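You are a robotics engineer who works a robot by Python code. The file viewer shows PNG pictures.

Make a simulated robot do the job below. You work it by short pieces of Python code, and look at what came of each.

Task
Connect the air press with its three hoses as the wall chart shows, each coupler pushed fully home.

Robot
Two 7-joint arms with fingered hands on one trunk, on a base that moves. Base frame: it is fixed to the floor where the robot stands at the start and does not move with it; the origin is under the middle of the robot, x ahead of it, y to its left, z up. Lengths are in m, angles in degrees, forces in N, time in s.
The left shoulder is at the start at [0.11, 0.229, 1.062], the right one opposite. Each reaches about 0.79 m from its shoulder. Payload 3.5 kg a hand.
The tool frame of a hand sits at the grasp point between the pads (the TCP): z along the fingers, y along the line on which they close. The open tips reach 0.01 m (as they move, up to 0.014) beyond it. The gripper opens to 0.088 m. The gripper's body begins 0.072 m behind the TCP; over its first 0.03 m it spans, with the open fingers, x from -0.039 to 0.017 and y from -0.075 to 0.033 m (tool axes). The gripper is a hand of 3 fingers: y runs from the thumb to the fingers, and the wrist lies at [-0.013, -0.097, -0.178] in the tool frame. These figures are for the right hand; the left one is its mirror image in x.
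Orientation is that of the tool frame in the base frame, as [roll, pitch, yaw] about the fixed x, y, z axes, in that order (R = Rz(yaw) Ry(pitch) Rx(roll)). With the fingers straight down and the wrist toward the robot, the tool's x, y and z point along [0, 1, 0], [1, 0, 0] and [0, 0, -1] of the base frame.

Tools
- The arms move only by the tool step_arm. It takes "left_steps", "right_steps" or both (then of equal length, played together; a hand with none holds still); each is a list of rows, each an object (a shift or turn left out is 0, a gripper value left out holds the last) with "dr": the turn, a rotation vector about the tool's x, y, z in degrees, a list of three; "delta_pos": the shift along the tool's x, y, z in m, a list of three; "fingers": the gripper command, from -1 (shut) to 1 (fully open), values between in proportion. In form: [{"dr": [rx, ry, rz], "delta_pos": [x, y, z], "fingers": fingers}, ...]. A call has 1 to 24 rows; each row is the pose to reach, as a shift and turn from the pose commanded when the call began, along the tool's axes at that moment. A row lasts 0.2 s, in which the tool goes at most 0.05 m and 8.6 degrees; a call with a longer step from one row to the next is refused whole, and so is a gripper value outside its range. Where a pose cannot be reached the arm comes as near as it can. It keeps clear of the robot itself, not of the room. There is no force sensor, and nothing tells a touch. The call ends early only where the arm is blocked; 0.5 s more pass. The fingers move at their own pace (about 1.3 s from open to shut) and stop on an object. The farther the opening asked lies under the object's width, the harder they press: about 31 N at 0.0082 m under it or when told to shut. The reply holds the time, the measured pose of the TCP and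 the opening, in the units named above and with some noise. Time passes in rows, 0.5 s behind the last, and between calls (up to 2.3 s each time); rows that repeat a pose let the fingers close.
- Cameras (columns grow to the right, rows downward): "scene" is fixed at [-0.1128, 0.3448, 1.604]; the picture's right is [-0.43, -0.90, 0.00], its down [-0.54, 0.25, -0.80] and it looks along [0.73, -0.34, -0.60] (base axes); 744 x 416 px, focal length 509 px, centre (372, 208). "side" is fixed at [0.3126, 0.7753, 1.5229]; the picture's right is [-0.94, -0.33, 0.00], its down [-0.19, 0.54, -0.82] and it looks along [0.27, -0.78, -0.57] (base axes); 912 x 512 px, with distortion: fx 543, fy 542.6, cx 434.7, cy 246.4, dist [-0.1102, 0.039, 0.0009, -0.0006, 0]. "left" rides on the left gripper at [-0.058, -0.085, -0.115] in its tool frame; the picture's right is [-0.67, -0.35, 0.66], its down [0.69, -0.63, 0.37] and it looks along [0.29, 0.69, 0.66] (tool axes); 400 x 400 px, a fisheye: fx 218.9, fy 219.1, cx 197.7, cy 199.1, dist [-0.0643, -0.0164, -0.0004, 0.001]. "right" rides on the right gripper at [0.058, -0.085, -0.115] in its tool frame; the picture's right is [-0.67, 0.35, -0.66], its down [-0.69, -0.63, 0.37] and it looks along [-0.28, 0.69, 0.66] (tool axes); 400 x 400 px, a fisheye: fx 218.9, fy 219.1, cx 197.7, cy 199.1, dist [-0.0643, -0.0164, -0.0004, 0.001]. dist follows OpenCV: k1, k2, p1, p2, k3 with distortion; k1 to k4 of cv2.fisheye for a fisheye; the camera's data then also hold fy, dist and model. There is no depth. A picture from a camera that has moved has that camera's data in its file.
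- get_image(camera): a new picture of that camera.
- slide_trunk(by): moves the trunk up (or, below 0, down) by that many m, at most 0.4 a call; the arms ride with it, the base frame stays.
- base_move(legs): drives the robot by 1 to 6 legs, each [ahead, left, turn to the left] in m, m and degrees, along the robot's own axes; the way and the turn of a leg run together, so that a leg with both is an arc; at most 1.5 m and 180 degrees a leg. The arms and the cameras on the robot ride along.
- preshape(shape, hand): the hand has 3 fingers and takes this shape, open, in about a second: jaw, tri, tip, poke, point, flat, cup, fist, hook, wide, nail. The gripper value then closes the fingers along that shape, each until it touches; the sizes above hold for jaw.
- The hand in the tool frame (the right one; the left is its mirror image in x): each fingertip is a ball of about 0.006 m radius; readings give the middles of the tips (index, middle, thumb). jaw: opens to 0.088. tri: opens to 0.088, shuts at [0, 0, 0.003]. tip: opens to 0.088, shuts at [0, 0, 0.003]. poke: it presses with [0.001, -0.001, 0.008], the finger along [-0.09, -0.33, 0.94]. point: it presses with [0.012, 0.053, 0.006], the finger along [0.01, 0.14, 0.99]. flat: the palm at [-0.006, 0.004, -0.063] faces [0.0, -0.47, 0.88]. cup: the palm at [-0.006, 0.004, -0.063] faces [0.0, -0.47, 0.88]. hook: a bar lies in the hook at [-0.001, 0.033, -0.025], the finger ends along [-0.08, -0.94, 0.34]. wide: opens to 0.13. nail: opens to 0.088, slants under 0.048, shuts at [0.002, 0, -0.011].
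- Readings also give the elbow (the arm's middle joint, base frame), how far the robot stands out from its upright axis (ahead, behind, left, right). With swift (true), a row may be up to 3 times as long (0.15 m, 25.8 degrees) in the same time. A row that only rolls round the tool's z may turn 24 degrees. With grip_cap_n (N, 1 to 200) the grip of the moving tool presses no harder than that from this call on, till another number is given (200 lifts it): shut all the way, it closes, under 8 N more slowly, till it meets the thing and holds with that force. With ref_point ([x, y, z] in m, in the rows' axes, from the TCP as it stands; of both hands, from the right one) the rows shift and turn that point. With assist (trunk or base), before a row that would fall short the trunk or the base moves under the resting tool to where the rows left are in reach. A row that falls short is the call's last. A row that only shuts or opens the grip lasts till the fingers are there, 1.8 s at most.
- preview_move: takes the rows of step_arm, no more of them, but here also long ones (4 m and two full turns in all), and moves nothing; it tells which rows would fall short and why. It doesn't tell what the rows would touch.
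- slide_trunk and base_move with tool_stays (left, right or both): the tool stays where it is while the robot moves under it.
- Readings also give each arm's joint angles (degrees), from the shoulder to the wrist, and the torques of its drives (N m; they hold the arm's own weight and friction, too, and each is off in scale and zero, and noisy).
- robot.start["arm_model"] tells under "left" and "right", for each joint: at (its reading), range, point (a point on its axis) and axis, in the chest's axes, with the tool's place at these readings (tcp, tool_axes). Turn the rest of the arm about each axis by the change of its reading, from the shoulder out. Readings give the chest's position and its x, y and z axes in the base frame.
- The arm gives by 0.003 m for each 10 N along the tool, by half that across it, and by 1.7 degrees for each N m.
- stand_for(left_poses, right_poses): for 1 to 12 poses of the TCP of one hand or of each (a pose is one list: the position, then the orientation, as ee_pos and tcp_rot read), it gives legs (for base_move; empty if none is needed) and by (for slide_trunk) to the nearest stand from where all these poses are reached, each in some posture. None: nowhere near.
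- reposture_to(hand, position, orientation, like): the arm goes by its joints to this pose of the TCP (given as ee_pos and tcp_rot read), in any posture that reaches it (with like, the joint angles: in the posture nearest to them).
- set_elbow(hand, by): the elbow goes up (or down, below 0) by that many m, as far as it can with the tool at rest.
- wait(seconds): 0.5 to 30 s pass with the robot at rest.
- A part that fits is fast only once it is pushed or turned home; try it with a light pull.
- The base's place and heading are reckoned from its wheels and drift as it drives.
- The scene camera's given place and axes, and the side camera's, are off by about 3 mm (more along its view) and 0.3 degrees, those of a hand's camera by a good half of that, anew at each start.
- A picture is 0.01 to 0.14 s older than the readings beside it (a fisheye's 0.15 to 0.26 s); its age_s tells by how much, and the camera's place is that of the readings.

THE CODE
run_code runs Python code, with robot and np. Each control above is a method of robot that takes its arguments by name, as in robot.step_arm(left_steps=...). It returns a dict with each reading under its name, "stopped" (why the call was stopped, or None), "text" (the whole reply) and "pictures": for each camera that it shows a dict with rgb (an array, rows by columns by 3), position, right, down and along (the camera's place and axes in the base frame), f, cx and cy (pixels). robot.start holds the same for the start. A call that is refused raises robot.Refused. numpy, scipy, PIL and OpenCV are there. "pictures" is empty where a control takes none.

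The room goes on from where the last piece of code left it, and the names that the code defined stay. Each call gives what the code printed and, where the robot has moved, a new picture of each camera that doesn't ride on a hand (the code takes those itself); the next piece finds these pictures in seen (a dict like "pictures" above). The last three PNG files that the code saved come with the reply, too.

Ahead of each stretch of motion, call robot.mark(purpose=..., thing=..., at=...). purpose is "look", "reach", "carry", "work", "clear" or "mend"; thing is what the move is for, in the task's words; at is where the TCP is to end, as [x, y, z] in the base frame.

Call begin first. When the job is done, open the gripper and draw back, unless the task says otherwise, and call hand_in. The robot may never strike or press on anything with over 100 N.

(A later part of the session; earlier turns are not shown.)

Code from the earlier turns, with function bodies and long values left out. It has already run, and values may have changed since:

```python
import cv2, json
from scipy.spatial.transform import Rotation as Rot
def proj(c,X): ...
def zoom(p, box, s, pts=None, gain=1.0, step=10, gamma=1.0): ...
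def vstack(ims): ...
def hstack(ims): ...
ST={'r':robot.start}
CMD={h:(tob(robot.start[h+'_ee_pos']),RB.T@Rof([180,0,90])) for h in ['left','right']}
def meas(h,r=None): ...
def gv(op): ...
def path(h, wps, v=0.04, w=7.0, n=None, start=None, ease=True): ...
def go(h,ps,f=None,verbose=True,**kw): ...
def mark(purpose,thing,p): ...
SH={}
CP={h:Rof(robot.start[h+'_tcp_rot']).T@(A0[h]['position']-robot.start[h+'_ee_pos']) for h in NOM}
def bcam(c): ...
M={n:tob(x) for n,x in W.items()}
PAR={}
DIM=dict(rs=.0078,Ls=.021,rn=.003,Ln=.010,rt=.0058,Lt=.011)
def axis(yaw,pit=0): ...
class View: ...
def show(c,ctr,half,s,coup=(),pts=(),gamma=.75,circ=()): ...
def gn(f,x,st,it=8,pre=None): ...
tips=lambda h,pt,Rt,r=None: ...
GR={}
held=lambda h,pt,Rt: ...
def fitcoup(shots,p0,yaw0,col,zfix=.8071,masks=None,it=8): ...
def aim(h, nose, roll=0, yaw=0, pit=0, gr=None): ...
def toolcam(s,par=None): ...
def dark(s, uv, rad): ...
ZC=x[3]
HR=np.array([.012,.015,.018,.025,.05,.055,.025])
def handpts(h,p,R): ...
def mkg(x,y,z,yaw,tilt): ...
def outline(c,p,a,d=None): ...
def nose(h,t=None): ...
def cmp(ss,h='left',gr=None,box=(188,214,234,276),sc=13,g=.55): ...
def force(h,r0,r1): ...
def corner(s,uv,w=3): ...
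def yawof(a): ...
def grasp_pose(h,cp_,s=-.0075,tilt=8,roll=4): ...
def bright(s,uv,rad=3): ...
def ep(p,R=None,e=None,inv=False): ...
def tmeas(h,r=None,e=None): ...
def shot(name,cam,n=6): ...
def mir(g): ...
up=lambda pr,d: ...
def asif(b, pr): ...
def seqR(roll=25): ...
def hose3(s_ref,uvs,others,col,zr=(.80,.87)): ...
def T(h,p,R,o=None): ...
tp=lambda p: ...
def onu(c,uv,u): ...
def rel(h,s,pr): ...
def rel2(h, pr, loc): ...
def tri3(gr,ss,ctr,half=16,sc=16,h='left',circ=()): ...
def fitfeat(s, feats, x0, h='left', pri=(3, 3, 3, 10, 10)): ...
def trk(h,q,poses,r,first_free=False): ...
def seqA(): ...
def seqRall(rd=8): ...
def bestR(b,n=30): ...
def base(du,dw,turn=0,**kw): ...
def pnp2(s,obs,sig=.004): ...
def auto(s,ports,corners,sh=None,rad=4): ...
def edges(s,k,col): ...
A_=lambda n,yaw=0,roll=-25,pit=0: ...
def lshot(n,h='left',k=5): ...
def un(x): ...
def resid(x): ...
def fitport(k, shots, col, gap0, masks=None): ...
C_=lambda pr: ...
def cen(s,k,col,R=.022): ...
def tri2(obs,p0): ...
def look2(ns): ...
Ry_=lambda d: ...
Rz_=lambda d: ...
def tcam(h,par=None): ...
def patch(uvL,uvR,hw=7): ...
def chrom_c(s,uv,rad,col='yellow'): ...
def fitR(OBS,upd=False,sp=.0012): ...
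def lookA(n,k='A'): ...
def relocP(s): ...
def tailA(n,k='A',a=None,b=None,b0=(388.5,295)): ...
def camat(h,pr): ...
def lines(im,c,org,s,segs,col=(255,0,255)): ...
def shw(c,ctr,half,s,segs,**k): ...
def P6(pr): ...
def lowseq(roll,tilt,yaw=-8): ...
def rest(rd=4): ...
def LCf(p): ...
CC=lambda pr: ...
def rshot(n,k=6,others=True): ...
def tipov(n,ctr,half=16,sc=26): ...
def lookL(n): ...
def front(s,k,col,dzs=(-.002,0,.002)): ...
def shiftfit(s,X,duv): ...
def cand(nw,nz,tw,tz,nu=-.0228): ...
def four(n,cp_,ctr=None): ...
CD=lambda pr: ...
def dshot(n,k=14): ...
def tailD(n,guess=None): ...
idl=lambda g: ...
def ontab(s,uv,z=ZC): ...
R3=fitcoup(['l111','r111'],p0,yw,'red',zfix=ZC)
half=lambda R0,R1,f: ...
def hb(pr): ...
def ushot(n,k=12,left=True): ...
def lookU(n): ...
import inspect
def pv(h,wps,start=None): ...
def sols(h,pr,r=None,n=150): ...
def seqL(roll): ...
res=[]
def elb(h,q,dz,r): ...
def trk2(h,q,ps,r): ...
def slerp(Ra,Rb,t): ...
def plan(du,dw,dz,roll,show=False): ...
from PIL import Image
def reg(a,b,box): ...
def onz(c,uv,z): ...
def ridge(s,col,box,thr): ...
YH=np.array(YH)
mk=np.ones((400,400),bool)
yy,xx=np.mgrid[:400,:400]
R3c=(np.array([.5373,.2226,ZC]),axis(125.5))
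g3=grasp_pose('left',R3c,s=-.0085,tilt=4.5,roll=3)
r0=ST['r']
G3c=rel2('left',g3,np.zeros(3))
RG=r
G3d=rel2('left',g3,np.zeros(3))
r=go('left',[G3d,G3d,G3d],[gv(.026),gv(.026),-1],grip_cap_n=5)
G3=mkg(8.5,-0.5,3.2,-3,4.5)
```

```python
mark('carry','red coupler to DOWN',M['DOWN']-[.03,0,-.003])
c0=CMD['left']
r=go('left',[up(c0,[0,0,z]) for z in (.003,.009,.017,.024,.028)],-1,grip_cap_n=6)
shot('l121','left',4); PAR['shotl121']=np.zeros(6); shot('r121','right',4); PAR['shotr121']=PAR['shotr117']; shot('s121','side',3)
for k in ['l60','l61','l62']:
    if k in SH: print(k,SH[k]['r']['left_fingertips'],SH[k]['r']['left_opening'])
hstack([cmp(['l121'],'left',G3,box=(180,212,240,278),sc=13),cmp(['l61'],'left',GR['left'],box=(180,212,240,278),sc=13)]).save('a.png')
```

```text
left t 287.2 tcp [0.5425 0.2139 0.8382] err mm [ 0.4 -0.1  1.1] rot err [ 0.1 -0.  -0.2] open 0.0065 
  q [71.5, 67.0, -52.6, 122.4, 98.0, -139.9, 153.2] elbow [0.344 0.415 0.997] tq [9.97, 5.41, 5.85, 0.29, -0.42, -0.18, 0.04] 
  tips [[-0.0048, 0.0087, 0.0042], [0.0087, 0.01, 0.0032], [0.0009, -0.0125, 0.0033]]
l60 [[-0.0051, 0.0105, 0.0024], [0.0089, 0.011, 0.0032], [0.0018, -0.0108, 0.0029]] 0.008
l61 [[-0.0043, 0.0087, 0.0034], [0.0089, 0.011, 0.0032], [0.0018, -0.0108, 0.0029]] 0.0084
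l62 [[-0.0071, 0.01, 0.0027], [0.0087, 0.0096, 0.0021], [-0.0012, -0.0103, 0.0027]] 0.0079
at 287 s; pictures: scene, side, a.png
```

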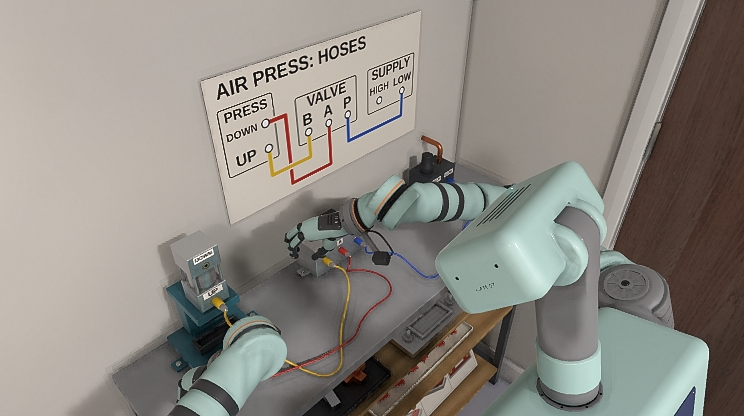

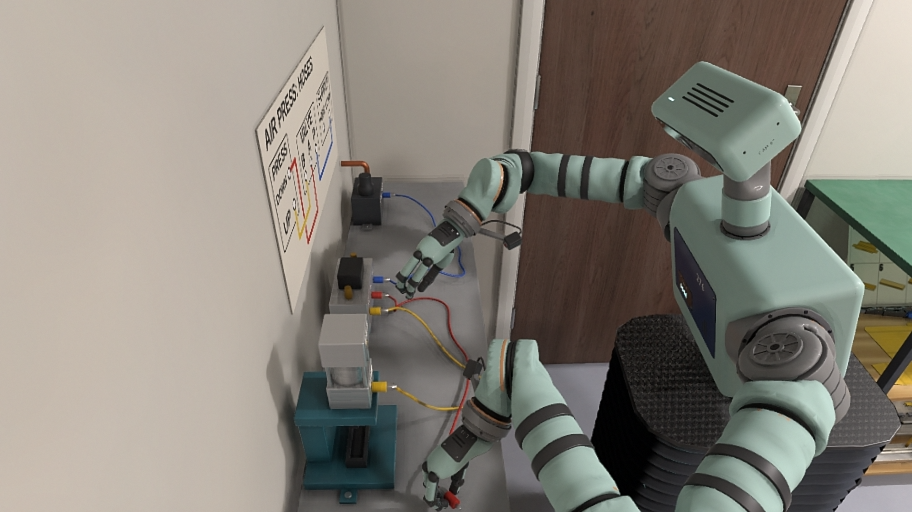

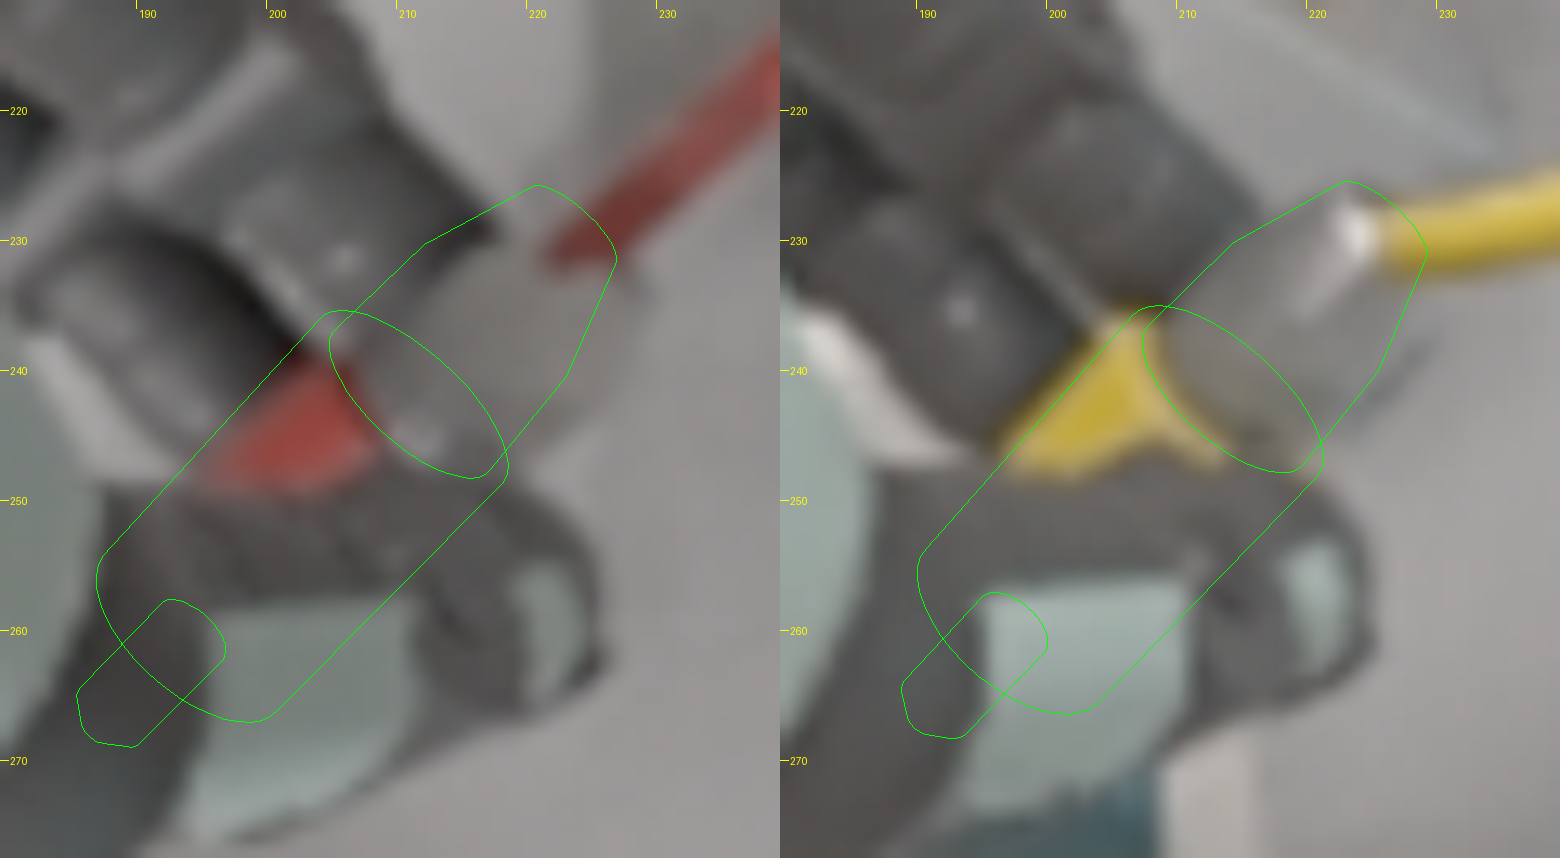

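```python
PAR['shotl121']=np.r_[-.0003,.0012,-.0003,0,0,0]
def ov3(n,g,cams='lrs',half=(30,14,16),sc=(11,23,20)):
    pt,Rt=toolcam('l'+n)[1]; cp_=(pt+Rt@g[0],Rt@g[1])
    return hstack([show(toolcam(c+n)[0],cp_[0],h_,s_,[cp_],gamma=.6) for c,h_,s_ in zip(cams,half,sc)])
G3=mkg(8.8,-1.8,4.2,-2,3)
ov3('121',G3).save('a.png')
```

```text
origin (174, 223) scale 11
origin (42, 82) scale 23
origin (434, 483) scale 20
at 287 s; pictures: a.png
```

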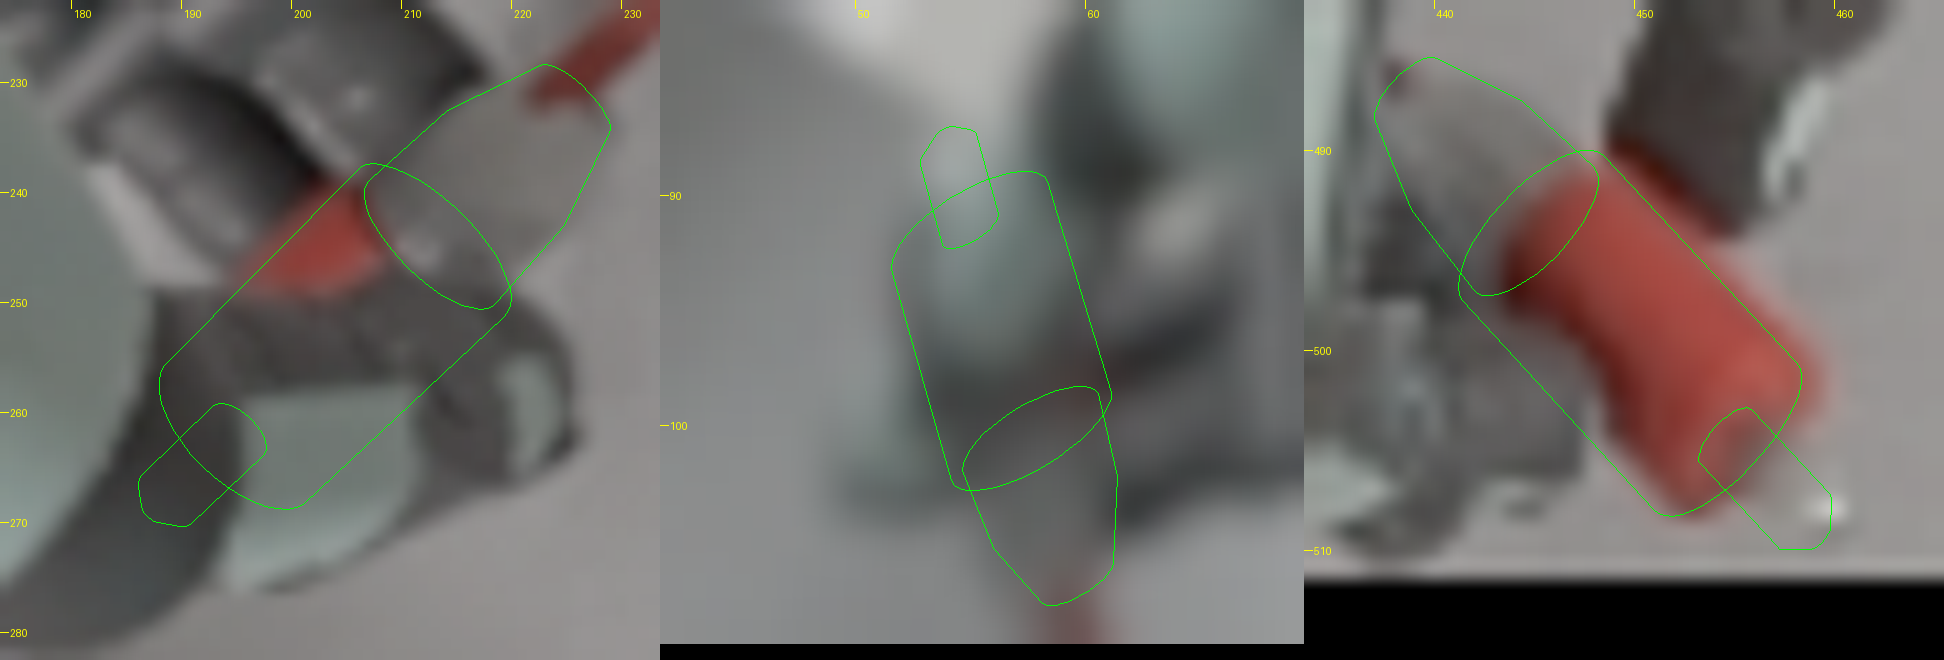

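```python
GR['left']=G3=mkg(9.0,-1.8,4.0,-2,3)
ROLL=-40
a=aim('left',M['DOWN']+[-.02,0,0],ROLL); d=aim('left',M['DOWN']+[.012,0,0],ROLL)
st=CMD['left']; ac=rel2('left',a,np.zeros(3))
p2=path('left',[(np.array([.538,.21,.90]),slerp(st[1],a[1],.25)),(np.array([.545,.185,.98]),slerp(st[1],a[1],.65)),ac],v=.035)
t=trk2('left',np.array(ST['r']['left_joint angles']),p2+path('left',[d],start=ac),ST['r']); print(len(p2),t['marg'],t['clear'],t['step'],t['Q'][-1].round(0))
XR=handpts('right',*meas('right'))
print('yellow',min((np.linalg.norm(handpts('left',*p)[:,None]-YH[None],axis=2)-np.array(HR)[:,None]).min() for p in p2).round(3),'right hand',min((np.linalg.norm(handpts('left',*p)[:,None]-XR[None],axis=2)-np.array(HR)[:,None]-np.array(HR)[None]).min() for p in p2).round(3))
o=pv('left',p2[1::2]+[ac,d]); print(o['text'][:200])
if 'every row is in reach' in o['text'] and t['marg'].min()>2 and len(p2)<=24:
    r=go('left',p2,-1,grip_cap_n=8)
    shot('r122','right',6); shot('l122','left',6); shot('c122','scene',5); shot('s122','side',3)
    PAR['shotr122']=PAR['shotr117']; PAR['shotl122']=np.zeros(6)
    print(nose('left')[0]-M['DOWN'],nose('left')[1])
    hstack([Image.fromarray(np.clip(SH[k]['rgb'],0,255).astype('uint8')).resize((900,900),Image.BICUBIC) for k in('l122','r122')]).save('a.png')
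```

```text
21 [97. 61. 96. 11. 10. 26. 22.] 0.074 14.0 [ 73.  51. -14.  68. 154. -97. -31.]
yellow 0.048 right hand 0.051
every row is in reach
left fingertips at the last pose, as now bent (base frame): [[0.54, 0.321, 1.032], [0.554, 0.325, 1.034], [0.541, 0.338, 1.02]]
left t 291.9 tcp [0.5923 0.12   1.0293] err mm [0.3 2.9 2.5] rot err [ 0.  -0.3 -0.2] open 0.0059 
  q [67.0, 53.4, -9.5, 80.9, 151.6, -93.1, -26.1] elbow [0.363 0.382 0.956] tq [11.55, 7.0, 4.89, 2.13, 0.32, 0.7, 0.09] 
  tips [[-0.0057, 0.008, 0.0033], [0.0088, 0.0093, 0.002], [0.0002, -0.0117, 0.0032]]
[-0.0201  0.003   0.0015] [0.0018 0.2166]
at 292 s; pictures: scene, side, a.png
```

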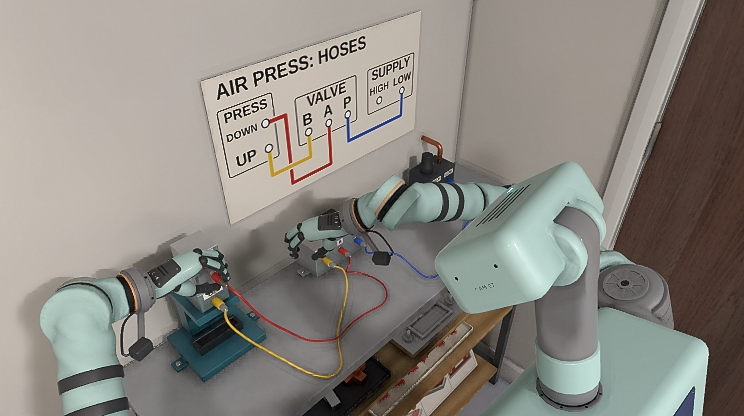

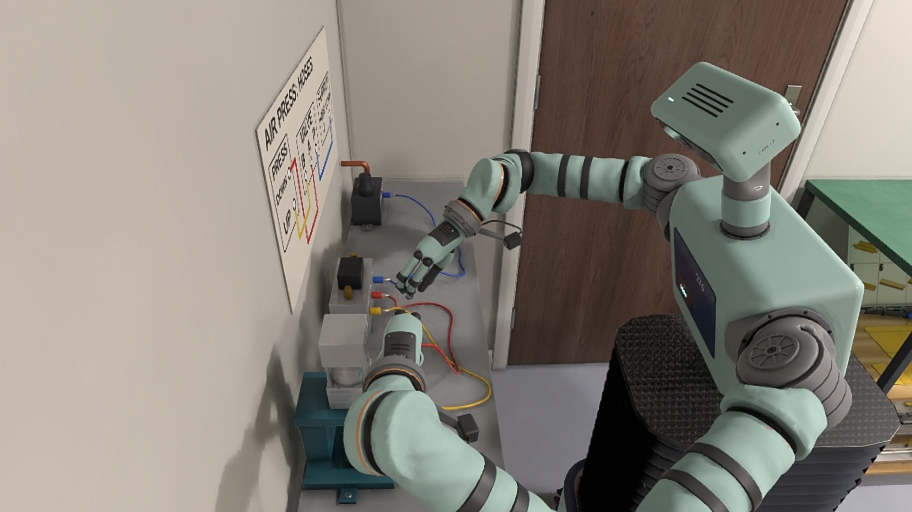

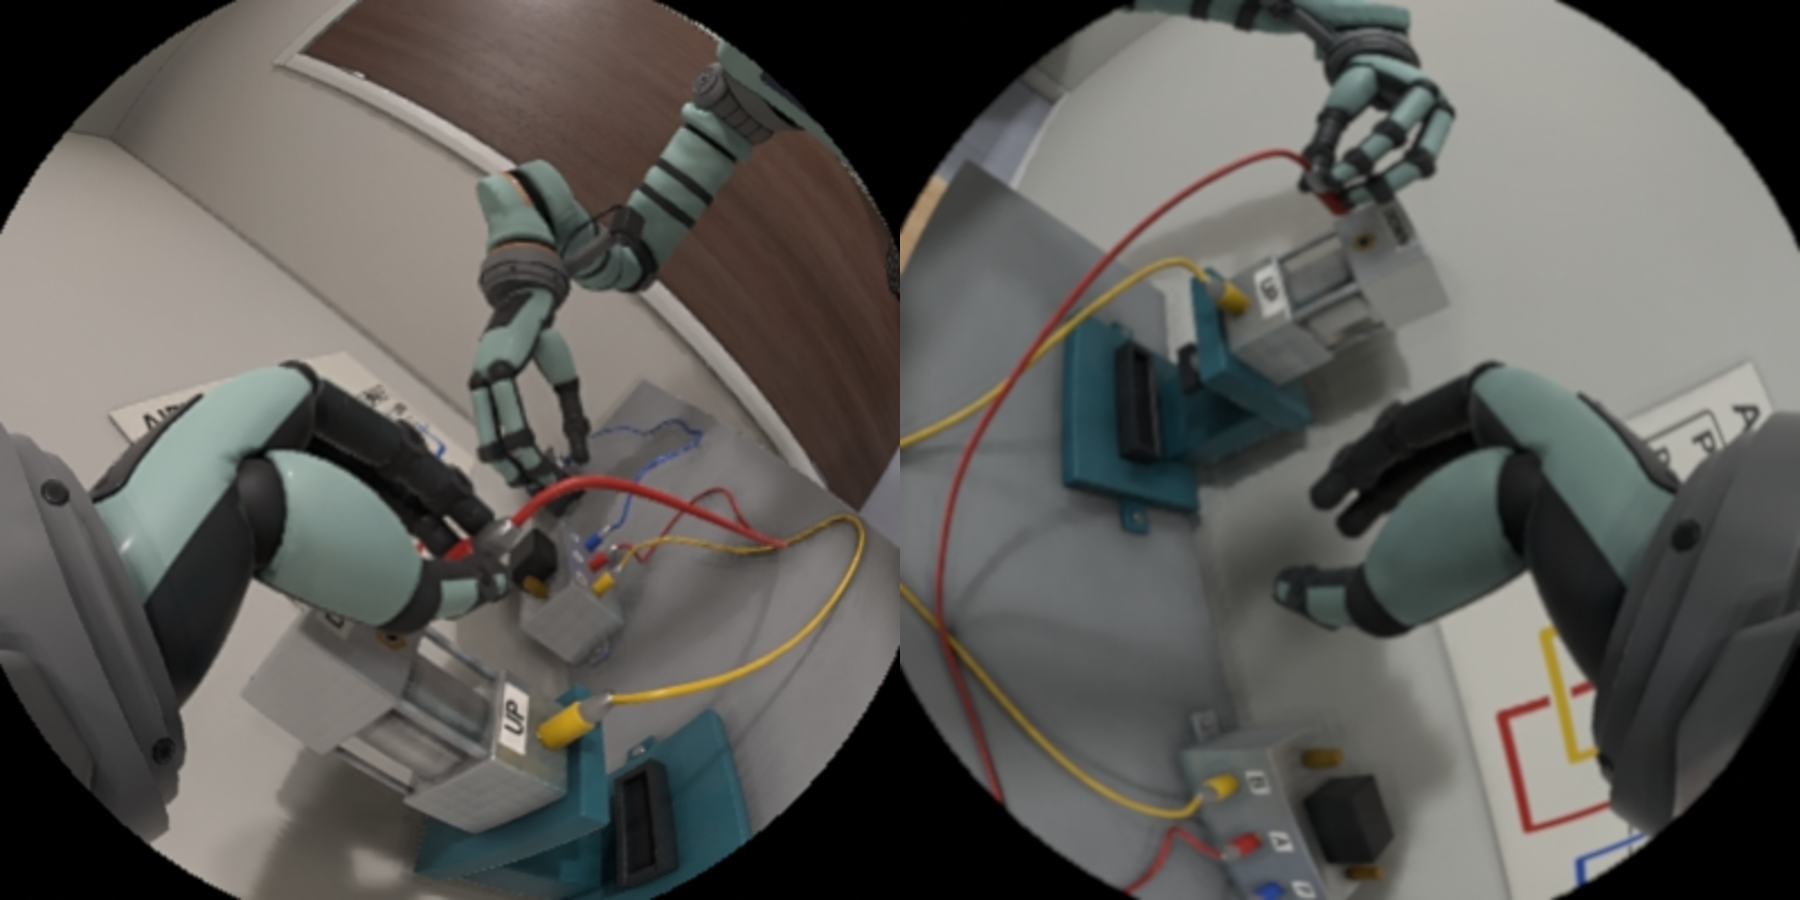

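```python
shot('r123','right',10); shot('l123','left',10); shot('c123','scene',8); shot('s123','side',4)
PAR['shotr123']=PAR['shotr117']; PAR['shotl123']=np.zeros(6)
for s in ['l122','l123','r122','r123']:
    h=SH[s]['cam']; pt,Rt=meas(h,SH[s]['r']); print(s,((bcam(SH[s])['position']-(pt+Rt@CP[h]))*1000).round(1))
pt,Rt=toolcam('l123')[1]; cp_=(pt+Rt@G3[0],Rt@G3[1])
ctr=M['DOWN']-[.025,0,0]
im=hstack([show(toolcam('r123')[0],ctr,26,18,[cp_],gamma=.65,circ=[(M['DOWN'],.0065)],pts=[M['DOWN']]),show(toolcam('l123')[0],ctr,48,10,[cp_],gamma=.6,circ=[(M['DOWN'],.0065)],pts=[M['DOWN']])]); im.save('a.png')
show(toolcam('c123')[0],ctr,24,24,[cp_],gamma=.6,circ=[(M['DOWN'],.0065)]).save('b.png')
```

```text
l122 [-0.7 -1.8 -0.7]
l123 [-0.7 -1.8 -0.7]
r122 [0.8 1.5 0.2]
r123 [0.8 1.5 0.2]
origin (172, 69) scale 18
origin (145, 216) scale 10
origin (190, 249) scale 24
at 292 s; pictures: a.png, b.png
```

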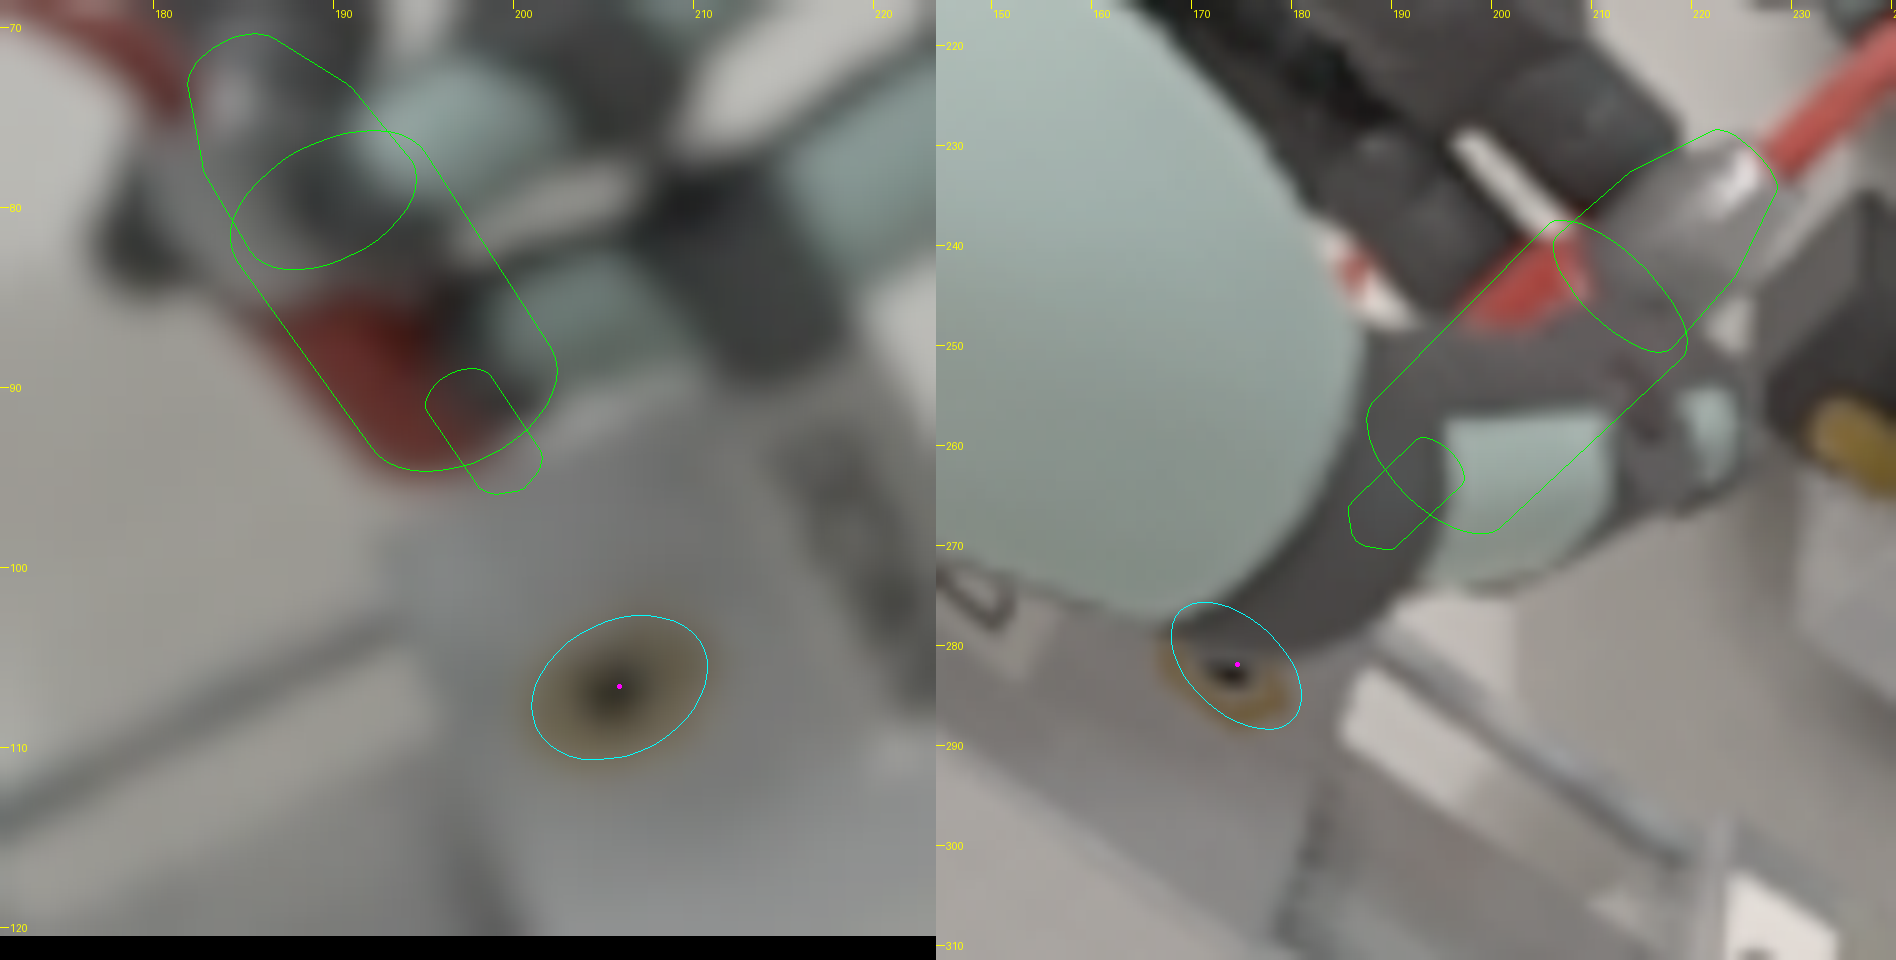

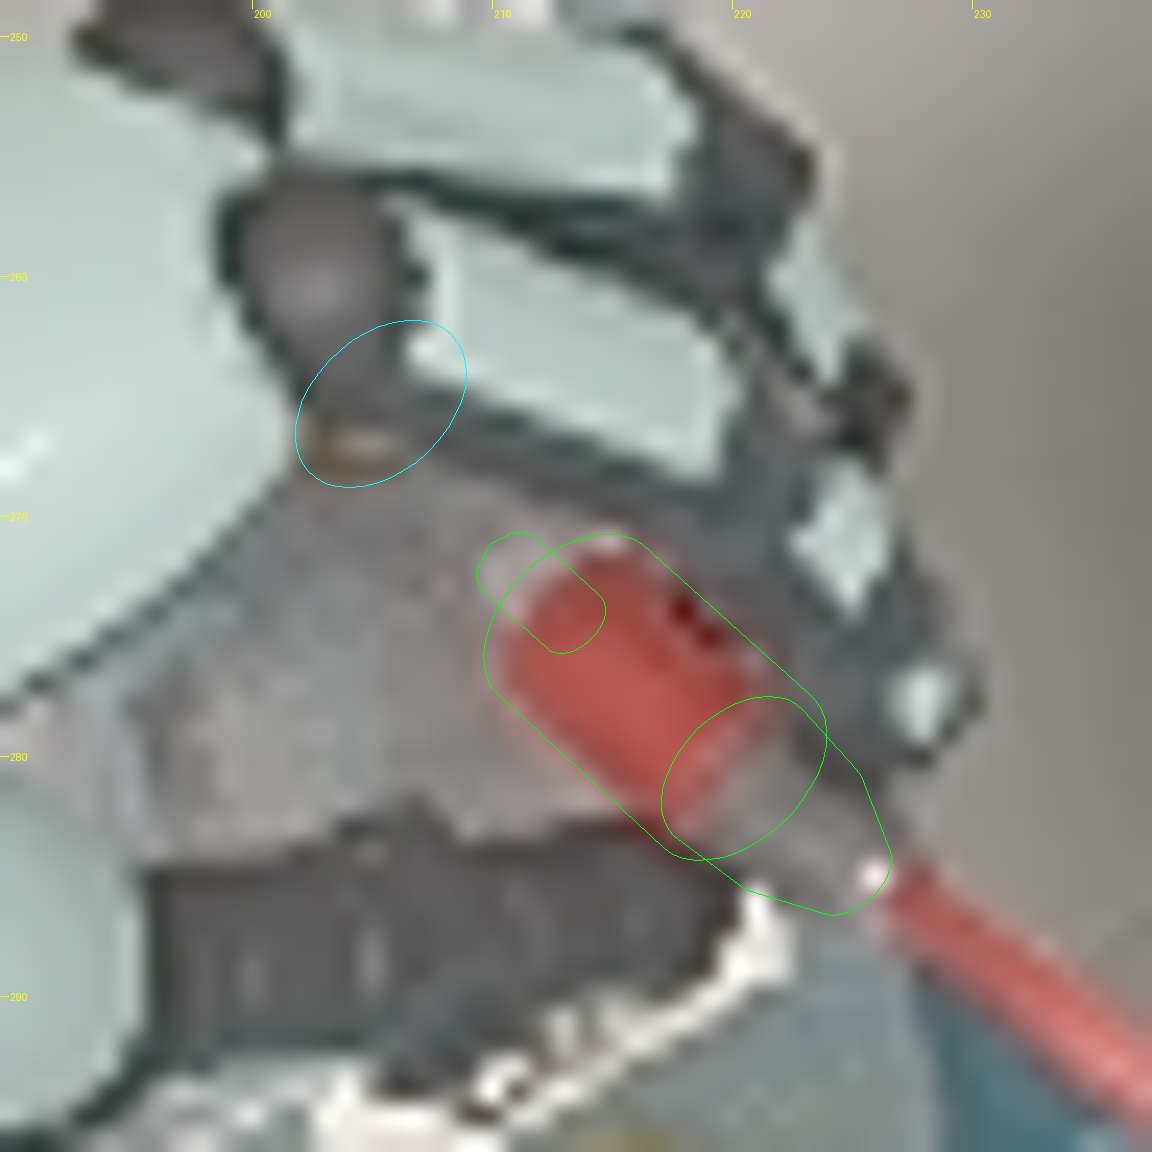

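```python
dr_=dark('r123',(206,107),2); dl_=dark('l123',(174.2,283),2); print(dr_,dl_)
pnp2('r123',{'DOWN':(dr_,.15),'boltR':(bright('r123',(106,230.5),2),.5),'pTBR':(corner('r123',(244.6,135.8)),.6)})
cl=toolcam('l123')[0]; print({k:proj(cl,M[k])[0].round(1).tolist() for k in ['DOWN','UP','pTBL','pTFL','boltR','pbFR','vTFL','vbolt','brL','vBFL']})
hstack([zoom(SH['r123'],(172,64,208,100),20,gamma=.55),zoom(SH['l123'],(194,222,236,258),20,gamma=.65)]).save('a.png')
vstack([hstack([show(cl,M[k],12,14,pts=[M[k]],gamma=.7) for k in ['DOWN','pTBL','boltR','pbFR','vTFL']])]).save('b.png')
```

```text
[206.1023 107.5096] [174.5623 283.5   ]
pnp r123 [ 0.5  2.5 -0.6] [-0.01 -0.02  0.01] cost 1.0 {'DOWN': [-0.0, -0.0], 'boltR': [0.4, -0.0], 'pTBR': [0.2, 0.6]}
{'DOWN': [175.1, 282.5], 'UP': [244.8, 327.5], 'pTBL': [108.1, 309.2], 'pTFL': [135.0, 278.9], 'boltR': [284.2, 333.0], 'pbFR': [315.4, 313.2], 'vTFL': [254.5, 258.0], 'vbolt': [266.0, 289.2], 'brL': [234.5, 257.7], 'vBFL': [277.9, 276.8]}
origin (163, 270) scale 14
origin (96, 297) scale 14
origin (272, 320) scale 14
origin (303, 301) scale 14
origin (242, 246) scale 14
at 292 s; pictures: a.png, b.png
```

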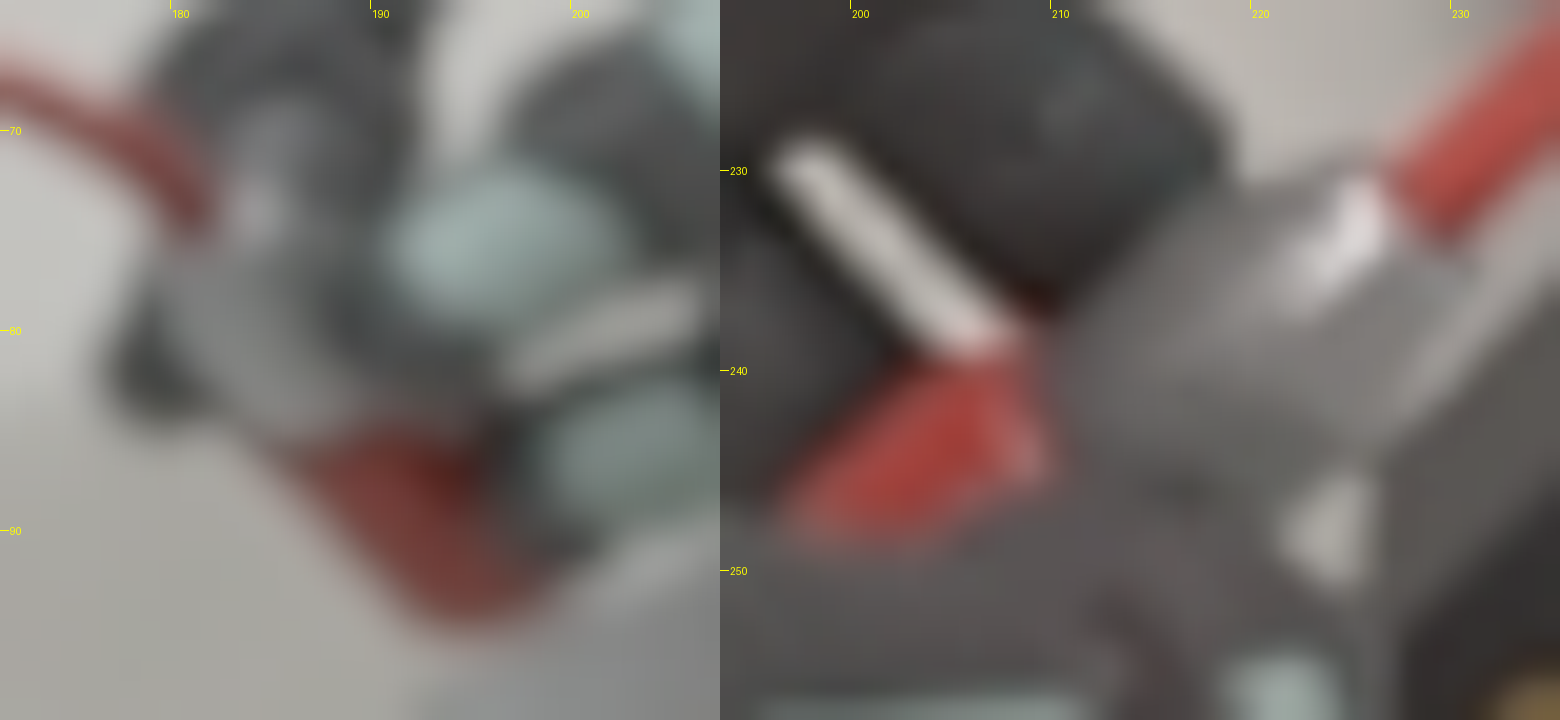

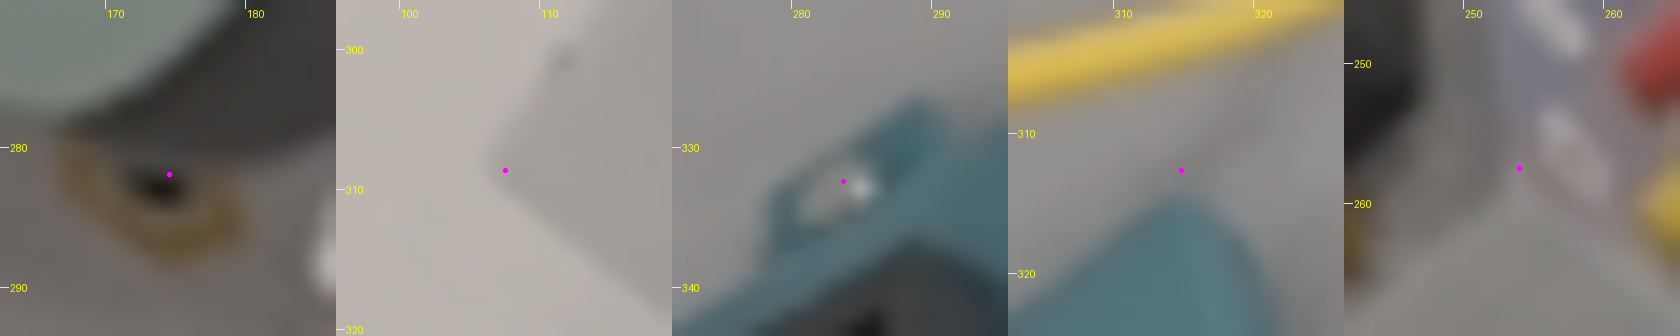

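```python
pnp2('l123',{'DOWN':(np.array([174.0,282.9]),.3),'pTBL':(np.array([106.6,308.8]),.7),'boltR':(np.array([283.8,333.9]),.7),'pbFR':(np.array([315.3,314.8]),1.),'vTFL':(np.array([254.0,259.]),1.)})
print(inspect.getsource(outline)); print(DIM); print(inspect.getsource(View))
pT,res=tri2([('r123',np.array([181.75,75.25])-.5),('l123',np.array([228.6,233.0])-.5),('c123',np.array([226.6,285.5])-.5)],M['DOWN']-[.06,0,0]); print('tail end',((pT-M['DOWN'])*1000).round(1),res.round(2))
zoom(SH['c123'],(204,264,236,292),30,gamma=.7).save('a.png')
```

```text
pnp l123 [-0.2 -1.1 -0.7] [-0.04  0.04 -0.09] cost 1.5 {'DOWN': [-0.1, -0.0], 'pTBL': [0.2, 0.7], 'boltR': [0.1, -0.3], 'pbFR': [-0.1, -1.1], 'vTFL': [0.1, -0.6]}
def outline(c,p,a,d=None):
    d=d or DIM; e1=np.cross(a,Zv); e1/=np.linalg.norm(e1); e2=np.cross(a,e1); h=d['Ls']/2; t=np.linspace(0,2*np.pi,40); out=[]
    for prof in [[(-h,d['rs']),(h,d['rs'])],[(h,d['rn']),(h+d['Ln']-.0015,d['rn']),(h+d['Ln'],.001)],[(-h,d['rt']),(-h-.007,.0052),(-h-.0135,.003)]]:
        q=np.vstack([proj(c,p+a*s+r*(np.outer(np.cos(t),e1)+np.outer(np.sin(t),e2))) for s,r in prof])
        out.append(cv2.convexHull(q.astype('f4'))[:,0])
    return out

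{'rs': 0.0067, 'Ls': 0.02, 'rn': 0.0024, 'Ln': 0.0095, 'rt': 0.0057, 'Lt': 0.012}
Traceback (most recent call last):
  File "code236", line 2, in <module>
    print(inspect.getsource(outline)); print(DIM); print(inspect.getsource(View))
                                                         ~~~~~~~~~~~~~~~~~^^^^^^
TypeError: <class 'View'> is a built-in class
at 292 s; pictures: none, as the robot has not moved
```

```python
pT,res=tri2([('r123',np.array([181.75,75.25])-.5),('l123',np.array([228.6,233.0])-.5),('c123',np.array([226.9,285.9])-.5)],M['DOWN']-[.06,0,0]); print('tail end',((pT-M['DOWN'])*1000).round(1),res.round(2))
zoom(SH['c123'],(204,264,236,292),30,gamma=.7).save('a.png')
```

```text
tail end [-63.5   0.7  -1.7] [ 0.53 -0.16  0.14  0.22  0.34  0.29]
at 292 s; pictures: a.png
```

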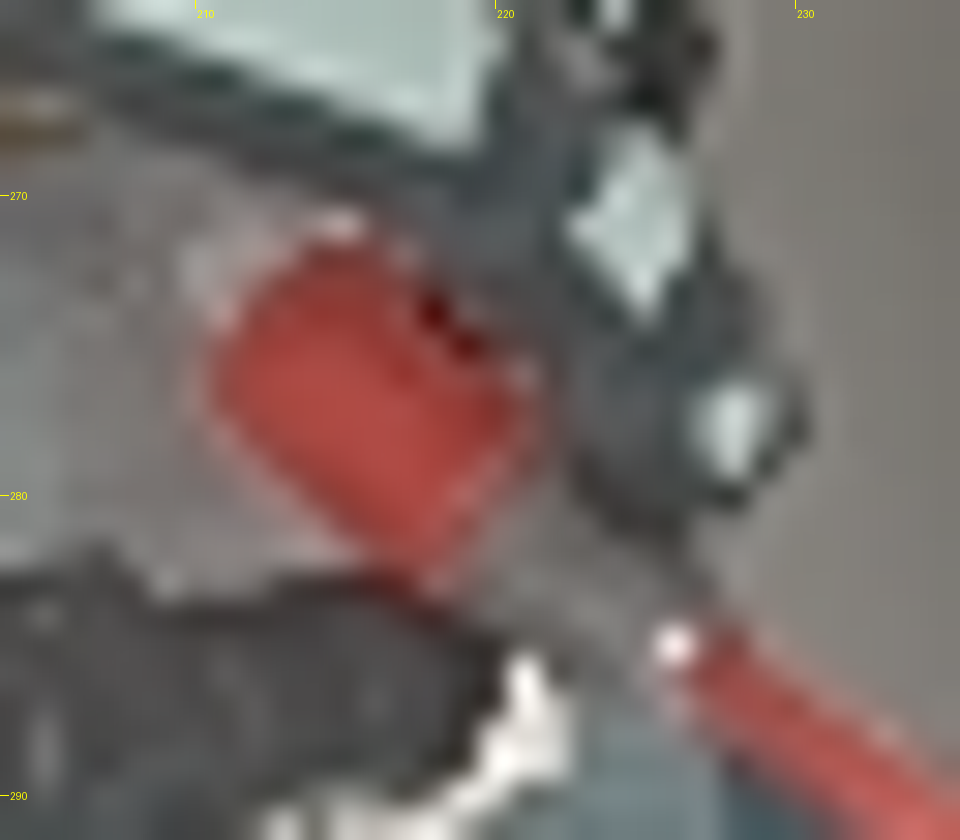

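```python
from matplotlib.path import Path as MP
```

```text
Traceback (most recent call last):
  File "code238", line 1, in <module>
    from matplotlib.path import Path as MP
ModuleNotFoundError: No module named 'matplotlib'
at 292 s; pictures: none, as the robot has not moved
```

```python
def pmask(shape,poly):
    m=np.zeros(shape,np.uint8); cv2.fillPoly(m,[np.round(np.array(poly)-.5).astype(np.int32)],1); return m>0
print('scene port',dark('c117',proj(toolcam('c117')[0],M['DOWN'])[0],1)-proj(toolcam('c117')[0],M['DOWN'])[0], dark('c117',proj(toolcam('c117')[0],M['DOWN'])[0],2)-proj(toolcam('c117')[0],M['DOWN'])[0])
def unp(x):
    n=M['DOWN']+np.array([x[0],x[1],x[2]])/1000; t=M['DOWN']+np.array([x[0]-42,x[3],x[4]])/1000; a=(n-t)/np.linalg.norm(n-t); return n-a*.0195,a
def fitD(masks,tails,x0,wt=1.,it=8,tl=.0235):
    vs=[View(toolcam(s)[0],unp(x0)[0],'red',mask=m) for s,m in masks.items()]
    cams={s:toolcam(s)[0] for s in tails}
    def f(x):
        p,a=unp(x); return np.concatenate([v.res(p,a,DIM) for v in vs]+[wt*(proj(cams[s],p-a*tl)[0]-np.array(q)) for s,q in tails.items()])
    x,sd=gn(f,x0,[.2]*5,it,lambda x:[v.prep(*unp(x),DIM) for v in vs]); print('nose u,w,z; tail w,z',x.round(2),'sd',sd.round(2)); return x
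mc=pmask((416,744),[(205,276),(213,267),(216.5,271),(216,275),(218,279),(216,282),(212,285),(206,283)])
mr=pmask((400,400),[(182,88),(188,86),(193,88),(195,92),(199,94),(201,99),(190,100)])
ml=pmask((400,400),[(204,240),(207,237),(209,239),(214,242),(213,245),(206,246),(202,245)])
tails={'r123':(181.75,75.25),'l123':(228.6,233.0),'c123':(226.9,285.9)}
x1=fitD({'c123':mc,'r123':mr},tails,[-20.5,2,1,.7,-1.7],wt=1.)
x2=fitD({'c123':mc,'r123':mr,'l123':ml},tails,[-20.5,2,1,.7,-1.7],wt=1.)
cp_=unp(x2); ctr=M['DOWN']-[.035,0,0]
hstack([show(toolcam('r123')[0],ctr,20,16,[cp_],gamma=.6),show(toolcam('l123')[0],ctr,32,10,[cp_],gamma=.6),show(toolcam('c123')[0],ctr,14,23,[cp_],gamma=.6)]).save('a.png')
pt,Rt=toolcam('l123')[1]; print('in tool',(Rt.T@(cp_[0]-pt)*1000).round(1),(Rt.T@cp_[1]).round(3))
```

```text
scene port [ 0.6096 -0.3316] [ 0.2528 -0.113 ]
nose u,w,z; tail w,z [-20.67   3.49   1.28   0.31  -1.61] sd [0.05 0.12 0.1  0.11 0.06]
nose u,w,z; tail w,z [-20.71   3.27   1.7    0.32  -1.41] sd [0.05 0.16 0.12 0.14 0.08]
origin (174, 70) scale 16
origin (168, 225) scale 10
origin (203, 262) scale 23
in tool [ 8.6 -2.1  4.3] [ 0.998 -0.046 -0.047]
at 292 s; pictures: a.png
```

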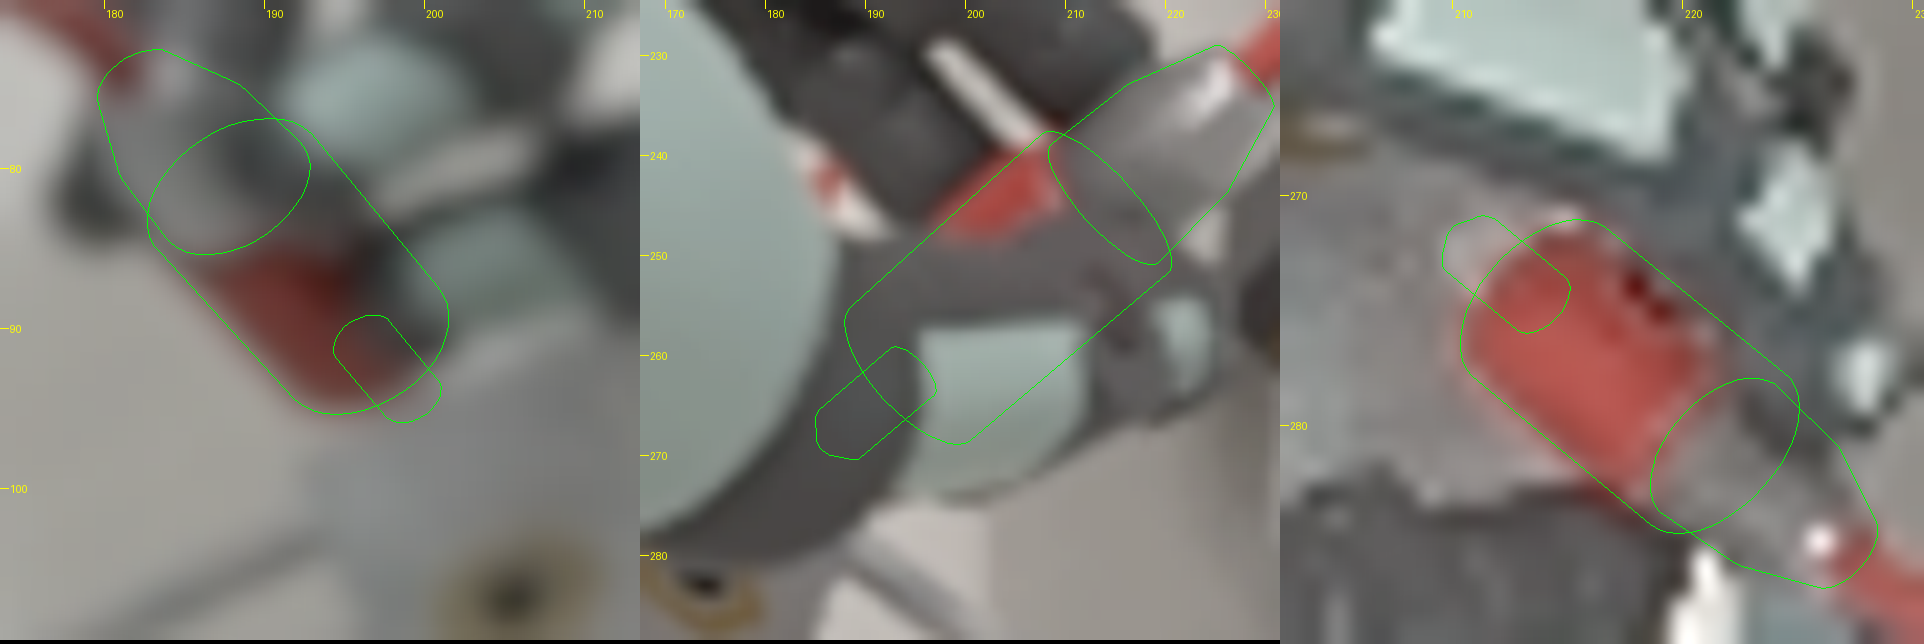

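```python
LOC=PAR['shotl123'][:3].copy()
c_,a_=Rt.T@(cp_[0]-pt),Rt.T@cp_[1]; GT=(c_,a_); n_=c_+a_*.0195
a2=np.array([.999,-.046,-.018]); a2/=np.linalg.norm(a2); GA=(n_-a2*.0195,a2); GR['left']=GT
t1=aim('left',M['DOWN']+[-.003,-.0002,0],ROLL,gr=GA)
c1=rel2('left',t1,LOC); print('move',((c1[0]-CMD['left'][0])*1000).round(1),np.degrees(Rot.from_matrix(c1[1]@CMD['left'][1].T).as_rotvec()).round(1))
mid=(c1[0]-[.007,0,0],c1[1])
r=go('left',path('left',[mid,c1],n=6),-1)
RF=r
shot('r124','right',10); shot('l124','left',8); shot('c124','scene',8)
PAR['shotr124']=PAR['shotr123']; PAR['shotl124']=PAR['shotl123']
pt,Rt=toolcam('l124')[1]; cp_=held('left',pt,Rt); print('nose',((nose('left',(pt,Rt))[0]-M['DOWN'])*1000).round(1),nose('left',(pt,Rt))[1].round(1))
print('right port',dark('r124',(206,107),2),proj(toolcam('r124')[0],M['DOWN']))
ctr=M['DOWN']-[.018,0,0]
hstack([show(toolcam('r124')[0],ctr,20,16,[cp_],gamma=.6,circ=[(M['DOWN'],.0068)]),show(toolcam('l124')[0],ctr,36,9,[cp_],gamma=.6,circ=[(M['DOWN'],.0068)]),show(toolcam('c124')[0],ctr,14,23,[cp_],gamma=.6,circ=[(M['DOWN'],.0068)])]).save('a.png')
```

```text
move [17.9 -2.  -0.3] [ 0.   2.9 -3.1]
left t 294.2 tcp [0.6115 0.1162 1.0278] err mm [1.6 1.2 1.2] rot err [-0.1 -0.3  0. ] open 0.0059 
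  q [72.1, 49.0, -9.5, 70.7, 154.2, -102.7, -23.4] elbow [0.38  0.355 0.967] tq [12.53, 6.8, 4.34, 2.48, 0.44, 0.6, 0.04] 
  tips [[-0.0057, 0.008, 0.0033], [0.0088, 0.0093, 0.002], [0.0002, -0.0117, 0.0032]]
nose [-1.7 -1.9 -1.3] [1.1 1.3]
right port [206.1584 107.5764] [[206.0605 107.2926]]
origin (180, 78) scale 16
origin (163, 220) scale 9
origin (197, 257) scale 23
at 294 s; pictures: scene, side, a.png
```

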